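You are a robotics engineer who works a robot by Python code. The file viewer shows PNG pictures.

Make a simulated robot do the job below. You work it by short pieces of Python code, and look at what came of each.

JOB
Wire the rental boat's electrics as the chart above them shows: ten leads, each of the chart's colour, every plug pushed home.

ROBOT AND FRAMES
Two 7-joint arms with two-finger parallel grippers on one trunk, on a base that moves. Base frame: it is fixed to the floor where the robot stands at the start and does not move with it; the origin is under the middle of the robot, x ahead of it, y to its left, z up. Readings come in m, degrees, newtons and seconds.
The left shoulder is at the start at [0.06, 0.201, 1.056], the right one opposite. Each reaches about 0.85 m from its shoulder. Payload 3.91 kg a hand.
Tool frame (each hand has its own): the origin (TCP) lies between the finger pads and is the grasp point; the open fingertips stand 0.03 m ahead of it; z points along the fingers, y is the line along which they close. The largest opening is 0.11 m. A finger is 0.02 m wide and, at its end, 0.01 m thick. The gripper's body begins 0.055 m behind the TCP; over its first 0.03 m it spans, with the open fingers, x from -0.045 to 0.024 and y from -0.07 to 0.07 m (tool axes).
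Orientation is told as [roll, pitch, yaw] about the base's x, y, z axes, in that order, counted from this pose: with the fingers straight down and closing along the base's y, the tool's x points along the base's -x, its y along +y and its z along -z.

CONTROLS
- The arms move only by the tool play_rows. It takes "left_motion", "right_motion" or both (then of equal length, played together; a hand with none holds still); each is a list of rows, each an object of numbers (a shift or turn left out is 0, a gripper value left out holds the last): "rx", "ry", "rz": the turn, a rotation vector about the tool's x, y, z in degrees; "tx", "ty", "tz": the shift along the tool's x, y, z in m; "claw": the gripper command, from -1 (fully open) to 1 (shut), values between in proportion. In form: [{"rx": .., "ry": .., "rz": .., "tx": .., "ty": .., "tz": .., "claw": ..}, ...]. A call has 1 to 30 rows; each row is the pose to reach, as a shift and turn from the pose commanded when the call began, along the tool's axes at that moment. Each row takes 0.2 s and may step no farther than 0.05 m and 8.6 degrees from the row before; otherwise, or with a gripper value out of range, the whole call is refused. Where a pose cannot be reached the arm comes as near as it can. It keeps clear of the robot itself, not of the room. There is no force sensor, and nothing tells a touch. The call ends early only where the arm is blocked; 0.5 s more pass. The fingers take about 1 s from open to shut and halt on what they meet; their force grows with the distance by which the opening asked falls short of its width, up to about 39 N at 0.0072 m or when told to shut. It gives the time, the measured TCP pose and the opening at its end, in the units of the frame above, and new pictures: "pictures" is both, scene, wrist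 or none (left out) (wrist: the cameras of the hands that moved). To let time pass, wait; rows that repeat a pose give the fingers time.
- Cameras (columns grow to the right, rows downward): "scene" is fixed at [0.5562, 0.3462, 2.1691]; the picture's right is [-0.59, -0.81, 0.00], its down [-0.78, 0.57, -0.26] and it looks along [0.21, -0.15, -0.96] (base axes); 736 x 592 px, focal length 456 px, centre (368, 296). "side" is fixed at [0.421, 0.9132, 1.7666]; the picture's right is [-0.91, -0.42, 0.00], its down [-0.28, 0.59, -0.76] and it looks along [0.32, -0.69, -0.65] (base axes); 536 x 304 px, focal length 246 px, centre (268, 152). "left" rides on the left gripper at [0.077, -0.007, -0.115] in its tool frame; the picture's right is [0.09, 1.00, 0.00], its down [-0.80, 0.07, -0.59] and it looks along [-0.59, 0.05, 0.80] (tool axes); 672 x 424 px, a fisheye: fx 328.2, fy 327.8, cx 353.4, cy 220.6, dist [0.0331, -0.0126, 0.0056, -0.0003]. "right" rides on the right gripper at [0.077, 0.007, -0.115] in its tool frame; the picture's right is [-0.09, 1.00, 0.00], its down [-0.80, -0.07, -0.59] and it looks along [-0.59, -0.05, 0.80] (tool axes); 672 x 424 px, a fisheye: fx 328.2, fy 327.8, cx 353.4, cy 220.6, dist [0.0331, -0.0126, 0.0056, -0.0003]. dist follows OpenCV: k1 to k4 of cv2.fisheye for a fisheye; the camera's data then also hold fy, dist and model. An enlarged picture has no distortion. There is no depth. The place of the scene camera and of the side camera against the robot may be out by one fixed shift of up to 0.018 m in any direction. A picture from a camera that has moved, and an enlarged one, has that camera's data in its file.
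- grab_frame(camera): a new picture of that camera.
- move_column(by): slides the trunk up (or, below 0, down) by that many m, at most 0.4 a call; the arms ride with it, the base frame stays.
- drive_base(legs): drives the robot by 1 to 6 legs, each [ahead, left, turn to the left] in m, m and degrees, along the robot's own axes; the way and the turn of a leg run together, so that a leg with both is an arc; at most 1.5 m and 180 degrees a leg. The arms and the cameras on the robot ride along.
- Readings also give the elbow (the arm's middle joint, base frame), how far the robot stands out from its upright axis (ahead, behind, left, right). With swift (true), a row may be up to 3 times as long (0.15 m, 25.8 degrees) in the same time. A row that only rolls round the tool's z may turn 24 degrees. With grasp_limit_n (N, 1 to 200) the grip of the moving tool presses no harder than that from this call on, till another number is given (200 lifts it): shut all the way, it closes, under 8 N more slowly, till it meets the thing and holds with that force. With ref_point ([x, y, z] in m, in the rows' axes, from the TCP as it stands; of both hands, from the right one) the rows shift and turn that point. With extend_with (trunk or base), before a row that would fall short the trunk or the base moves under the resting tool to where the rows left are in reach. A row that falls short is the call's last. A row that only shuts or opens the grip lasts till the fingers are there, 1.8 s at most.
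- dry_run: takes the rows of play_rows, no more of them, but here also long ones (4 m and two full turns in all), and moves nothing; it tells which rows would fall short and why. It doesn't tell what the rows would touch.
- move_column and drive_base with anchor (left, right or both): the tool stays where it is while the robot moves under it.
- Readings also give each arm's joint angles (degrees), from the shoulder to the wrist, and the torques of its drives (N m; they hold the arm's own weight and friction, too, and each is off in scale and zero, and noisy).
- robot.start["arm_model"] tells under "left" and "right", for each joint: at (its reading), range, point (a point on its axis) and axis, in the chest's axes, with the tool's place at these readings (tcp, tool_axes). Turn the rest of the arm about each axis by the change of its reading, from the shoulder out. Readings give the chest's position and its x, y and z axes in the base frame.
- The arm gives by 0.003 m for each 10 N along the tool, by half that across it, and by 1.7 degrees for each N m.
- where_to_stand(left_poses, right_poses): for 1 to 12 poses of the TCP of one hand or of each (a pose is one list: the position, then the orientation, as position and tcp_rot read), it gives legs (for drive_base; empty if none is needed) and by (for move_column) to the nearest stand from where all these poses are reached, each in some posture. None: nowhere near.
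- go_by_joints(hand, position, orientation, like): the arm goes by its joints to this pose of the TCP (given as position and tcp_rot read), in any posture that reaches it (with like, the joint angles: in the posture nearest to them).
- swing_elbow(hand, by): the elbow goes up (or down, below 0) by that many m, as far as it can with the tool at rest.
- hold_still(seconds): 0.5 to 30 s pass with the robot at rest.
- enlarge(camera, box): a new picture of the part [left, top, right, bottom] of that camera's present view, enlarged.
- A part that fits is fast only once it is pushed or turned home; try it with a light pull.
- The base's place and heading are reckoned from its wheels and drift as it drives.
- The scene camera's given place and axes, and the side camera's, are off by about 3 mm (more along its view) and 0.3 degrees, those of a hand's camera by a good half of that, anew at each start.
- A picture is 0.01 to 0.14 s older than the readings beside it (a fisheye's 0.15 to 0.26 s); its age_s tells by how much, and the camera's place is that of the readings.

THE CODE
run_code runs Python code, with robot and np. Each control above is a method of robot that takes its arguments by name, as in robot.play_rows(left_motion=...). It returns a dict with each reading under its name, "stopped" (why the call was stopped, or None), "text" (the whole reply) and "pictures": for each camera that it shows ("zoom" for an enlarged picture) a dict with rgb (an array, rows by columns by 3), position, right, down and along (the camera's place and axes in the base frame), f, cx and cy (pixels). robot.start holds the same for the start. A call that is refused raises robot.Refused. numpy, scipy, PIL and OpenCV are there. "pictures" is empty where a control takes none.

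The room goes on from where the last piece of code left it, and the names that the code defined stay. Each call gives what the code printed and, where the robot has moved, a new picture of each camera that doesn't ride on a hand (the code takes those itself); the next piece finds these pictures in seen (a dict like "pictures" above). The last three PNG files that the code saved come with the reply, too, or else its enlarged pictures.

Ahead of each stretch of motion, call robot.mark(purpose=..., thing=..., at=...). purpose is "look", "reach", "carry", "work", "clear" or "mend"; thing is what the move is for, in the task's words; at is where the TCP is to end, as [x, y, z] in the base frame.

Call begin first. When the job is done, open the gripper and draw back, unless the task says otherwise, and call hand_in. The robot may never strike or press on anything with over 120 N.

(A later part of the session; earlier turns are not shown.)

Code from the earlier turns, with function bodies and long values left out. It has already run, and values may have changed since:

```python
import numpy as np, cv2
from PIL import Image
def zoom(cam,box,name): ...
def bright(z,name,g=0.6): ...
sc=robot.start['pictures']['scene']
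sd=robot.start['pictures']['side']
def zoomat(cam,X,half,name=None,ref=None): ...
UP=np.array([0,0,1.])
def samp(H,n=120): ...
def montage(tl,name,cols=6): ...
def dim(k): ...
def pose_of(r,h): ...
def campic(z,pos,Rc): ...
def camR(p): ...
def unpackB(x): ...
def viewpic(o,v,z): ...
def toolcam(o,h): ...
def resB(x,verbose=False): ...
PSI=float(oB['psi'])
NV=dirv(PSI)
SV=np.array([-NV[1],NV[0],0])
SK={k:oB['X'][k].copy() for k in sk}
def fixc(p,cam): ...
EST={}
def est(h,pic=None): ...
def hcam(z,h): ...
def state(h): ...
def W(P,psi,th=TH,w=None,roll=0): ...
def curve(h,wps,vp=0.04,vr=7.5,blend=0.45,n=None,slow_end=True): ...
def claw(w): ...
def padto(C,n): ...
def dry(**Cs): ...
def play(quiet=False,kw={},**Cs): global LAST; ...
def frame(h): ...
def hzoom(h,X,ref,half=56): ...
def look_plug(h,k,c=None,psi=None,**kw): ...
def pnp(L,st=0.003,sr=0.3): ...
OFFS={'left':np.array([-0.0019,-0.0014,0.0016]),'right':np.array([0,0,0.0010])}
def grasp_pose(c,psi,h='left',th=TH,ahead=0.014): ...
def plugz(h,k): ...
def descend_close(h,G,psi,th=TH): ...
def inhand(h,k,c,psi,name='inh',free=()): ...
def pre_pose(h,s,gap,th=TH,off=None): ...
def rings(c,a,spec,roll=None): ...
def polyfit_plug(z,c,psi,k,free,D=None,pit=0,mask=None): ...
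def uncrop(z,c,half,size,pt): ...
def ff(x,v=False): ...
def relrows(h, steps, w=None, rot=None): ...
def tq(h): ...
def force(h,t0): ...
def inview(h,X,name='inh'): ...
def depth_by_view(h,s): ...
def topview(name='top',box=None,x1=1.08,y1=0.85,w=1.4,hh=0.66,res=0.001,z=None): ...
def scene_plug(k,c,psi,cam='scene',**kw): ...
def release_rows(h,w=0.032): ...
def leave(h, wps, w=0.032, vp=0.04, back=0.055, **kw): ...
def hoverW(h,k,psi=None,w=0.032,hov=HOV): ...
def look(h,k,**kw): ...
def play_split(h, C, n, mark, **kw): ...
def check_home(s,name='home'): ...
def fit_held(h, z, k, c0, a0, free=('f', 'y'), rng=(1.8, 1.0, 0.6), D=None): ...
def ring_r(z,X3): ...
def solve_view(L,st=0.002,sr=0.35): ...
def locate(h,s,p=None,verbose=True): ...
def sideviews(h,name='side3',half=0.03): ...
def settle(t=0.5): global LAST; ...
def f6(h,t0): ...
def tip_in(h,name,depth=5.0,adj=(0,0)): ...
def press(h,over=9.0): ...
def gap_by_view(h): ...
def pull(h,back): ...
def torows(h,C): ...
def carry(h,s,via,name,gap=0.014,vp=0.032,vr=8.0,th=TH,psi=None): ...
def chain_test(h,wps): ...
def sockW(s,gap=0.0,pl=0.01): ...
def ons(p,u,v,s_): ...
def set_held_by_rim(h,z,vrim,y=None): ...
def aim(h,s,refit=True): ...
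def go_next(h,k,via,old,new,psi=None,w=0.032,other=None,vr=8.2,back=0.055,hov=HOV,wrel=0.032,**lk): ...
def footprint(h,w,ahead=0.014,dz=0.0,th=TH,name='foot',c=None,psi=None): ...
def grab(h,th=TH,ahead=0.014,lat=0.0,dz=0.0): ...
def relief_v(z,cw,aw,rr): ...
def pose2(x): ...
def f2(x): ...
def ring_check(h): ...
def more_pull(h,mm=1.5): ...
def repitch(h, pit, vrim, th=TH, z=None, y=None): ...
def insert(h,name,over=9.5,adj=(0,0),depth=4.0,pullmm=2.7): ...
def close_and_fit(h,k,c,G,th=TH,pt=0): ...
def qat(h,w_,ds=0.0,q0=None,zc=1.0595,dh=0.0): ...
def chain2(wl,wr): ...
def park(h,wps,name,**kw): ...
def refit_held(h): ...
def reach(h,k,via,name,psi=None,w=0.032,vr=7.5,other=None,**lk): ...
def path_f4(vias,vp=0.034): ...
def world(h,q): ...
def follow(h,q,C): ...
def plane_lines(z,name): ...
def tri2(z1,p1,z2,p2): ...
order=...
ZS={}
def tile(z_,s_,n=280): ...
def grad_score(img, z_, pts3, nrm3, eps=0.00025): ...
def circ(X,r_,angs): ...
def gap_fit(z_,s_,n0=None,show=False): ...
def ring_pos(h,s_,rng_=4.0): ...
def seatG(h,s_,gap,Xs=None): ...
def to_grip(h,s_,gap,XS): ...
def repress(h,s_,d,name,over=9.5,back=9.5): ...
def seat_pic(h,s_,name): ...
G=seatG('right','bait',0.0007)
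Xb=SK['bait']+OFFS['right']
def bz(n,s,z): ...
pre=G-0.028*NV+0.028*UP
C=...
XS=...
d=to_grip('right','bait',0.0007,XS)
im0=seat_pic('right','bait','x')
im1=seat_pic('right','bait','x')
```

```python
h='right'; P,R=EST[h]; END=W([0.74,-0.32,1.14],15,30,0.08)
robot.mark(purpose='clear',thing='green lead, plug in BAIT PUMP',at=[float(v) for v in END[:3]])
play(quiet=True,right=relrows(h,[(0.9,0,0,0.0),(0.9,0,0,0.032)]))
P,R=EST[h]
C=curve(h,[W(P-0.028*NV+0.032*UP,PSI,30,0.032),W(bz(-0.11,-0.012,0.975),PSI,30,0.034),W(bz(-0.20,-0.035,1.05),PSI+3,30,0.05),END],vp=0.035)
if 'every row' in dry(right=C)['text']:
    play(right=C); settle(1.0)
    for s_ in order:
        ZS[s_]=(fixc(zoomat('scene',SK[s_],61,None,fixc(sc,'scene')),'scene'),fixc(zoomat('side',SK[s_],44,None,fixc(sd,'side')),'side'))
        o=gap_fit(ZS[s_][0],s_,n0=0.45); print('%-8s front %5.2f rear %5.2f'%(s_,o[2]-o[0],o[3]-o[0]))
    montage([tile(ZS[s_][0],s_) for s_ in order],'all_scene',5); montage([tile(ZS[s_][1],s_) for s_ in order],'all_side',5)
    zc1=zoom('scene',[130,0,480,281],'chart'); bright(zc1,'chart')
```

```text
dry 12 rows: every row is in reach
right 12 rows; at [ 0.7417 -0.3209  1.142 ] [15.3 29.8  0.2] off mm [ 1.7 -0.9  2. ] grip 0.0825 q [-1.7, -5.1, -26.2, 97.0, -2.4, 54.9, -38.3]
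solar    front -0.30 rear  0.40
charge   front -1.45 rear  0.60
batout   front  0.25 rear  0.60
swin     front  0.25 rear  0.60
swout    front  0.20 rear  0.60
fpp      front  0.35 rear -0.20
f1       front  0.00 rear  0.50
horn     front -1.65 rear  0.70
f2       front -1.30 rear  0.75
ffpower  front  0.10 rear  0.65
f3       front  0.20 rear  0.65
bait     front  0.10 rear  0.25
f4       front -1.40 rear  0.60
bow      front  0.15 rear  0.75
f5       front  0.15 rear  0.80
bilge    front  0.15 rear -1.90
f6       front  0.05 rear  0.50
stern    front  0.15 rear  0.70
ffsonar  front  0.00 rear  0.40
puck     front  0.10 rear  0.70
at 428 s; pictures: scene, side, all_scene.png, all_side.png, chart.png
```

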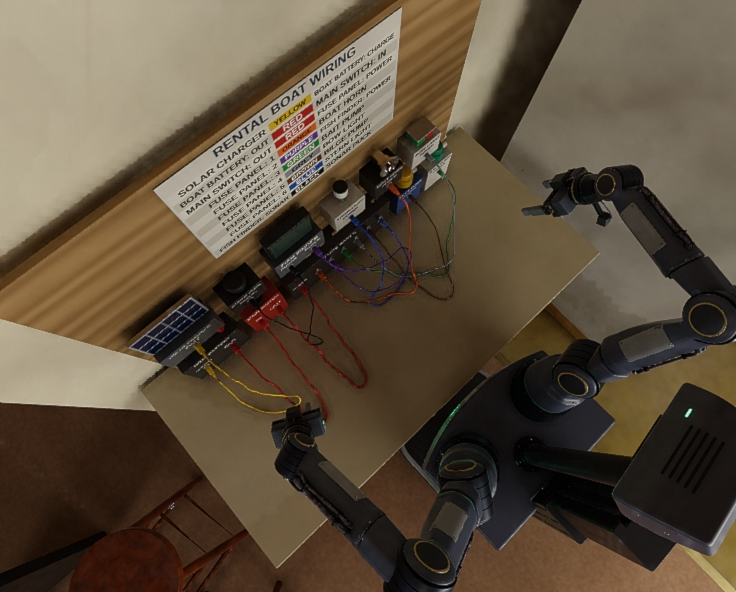

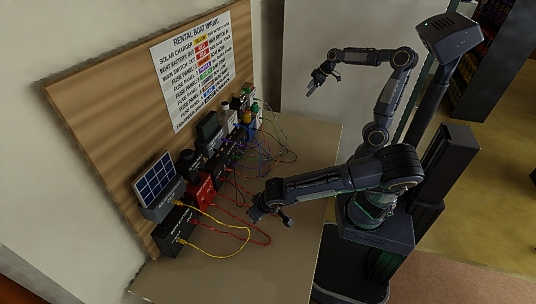

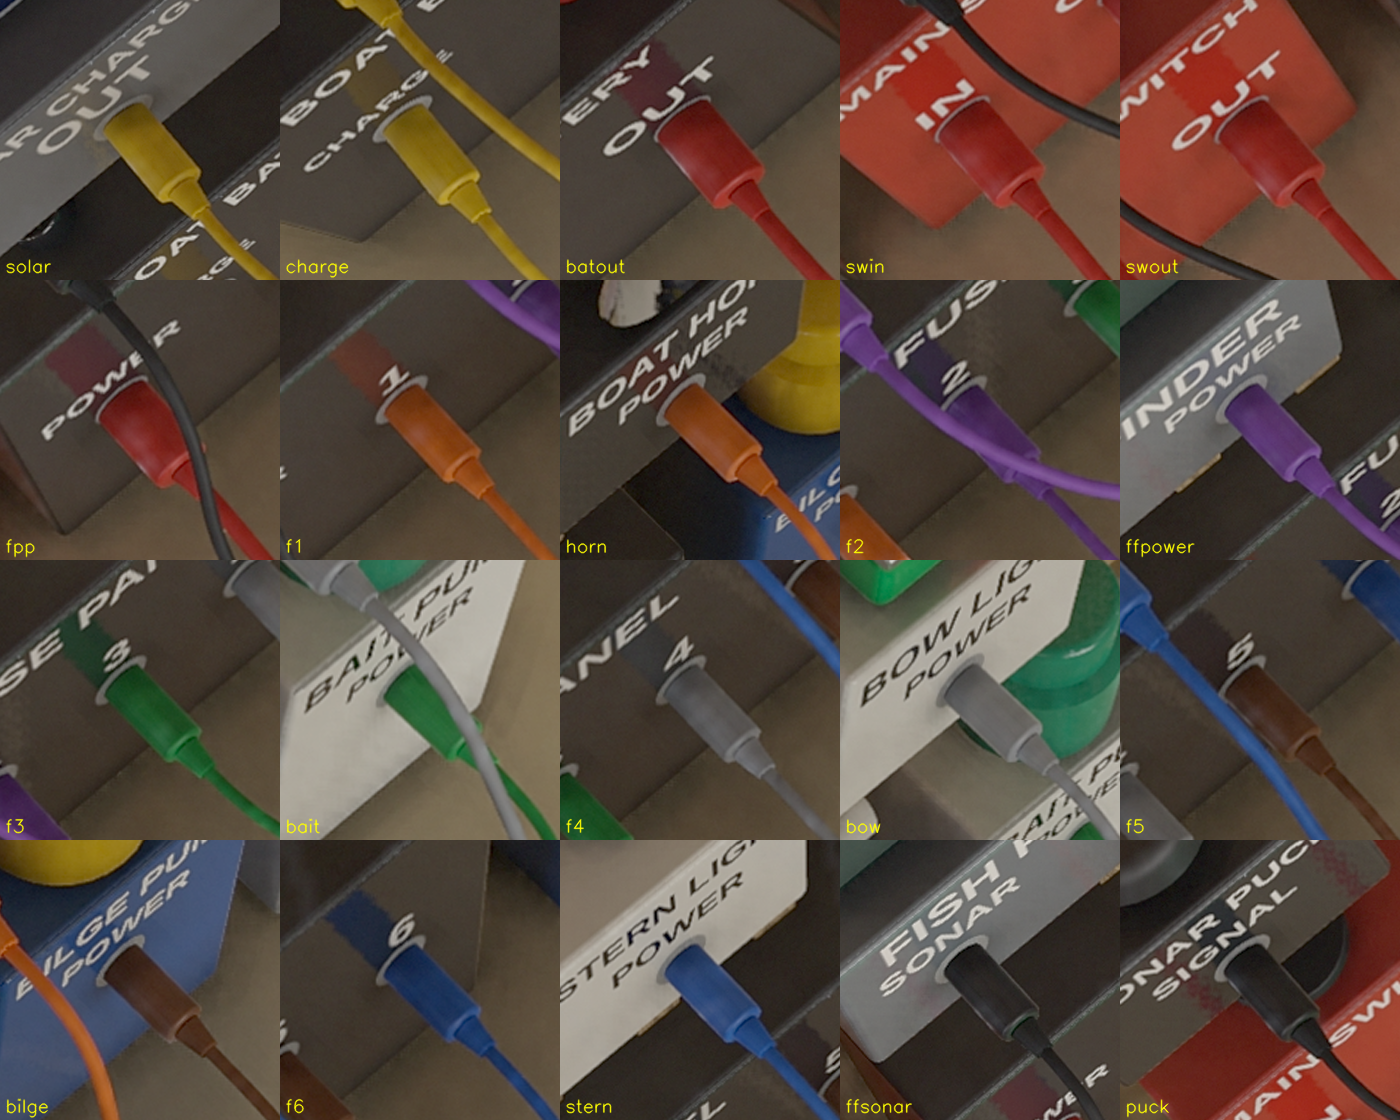

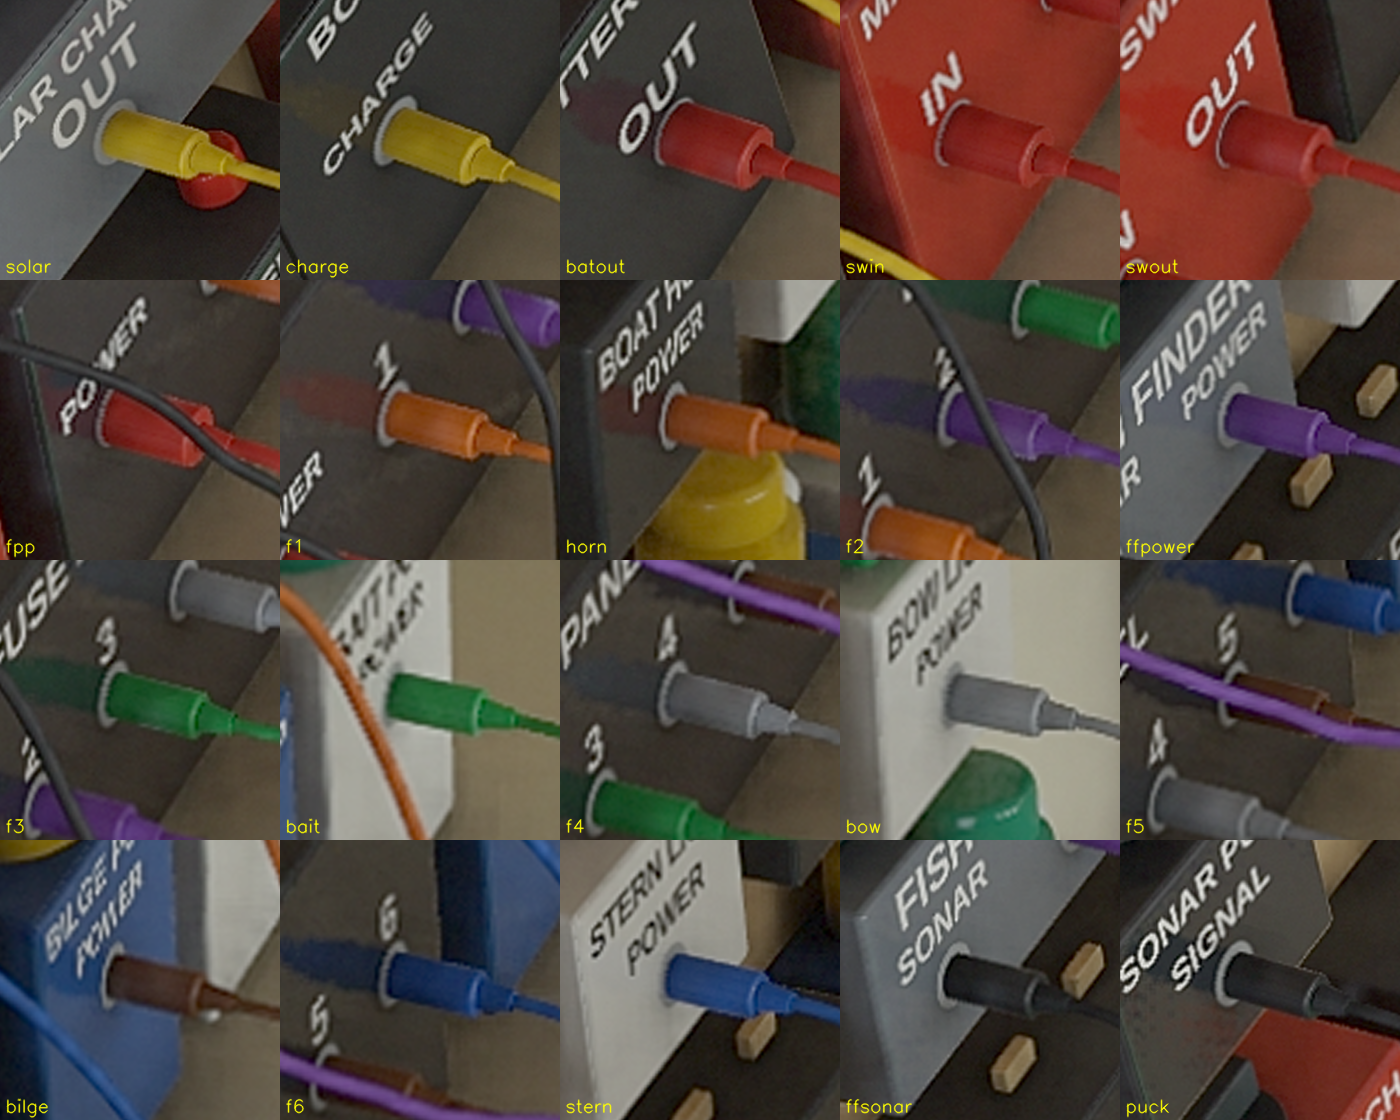

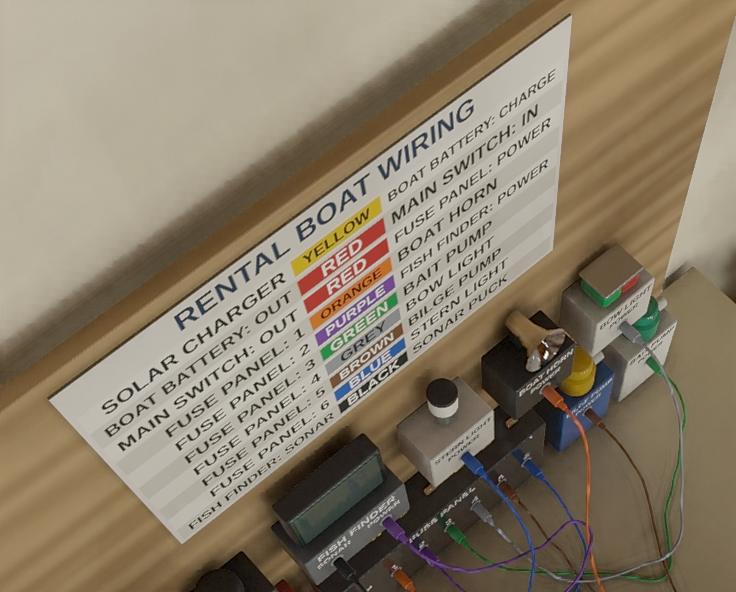

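Request:
hand_in()

```text
Handed in.
```

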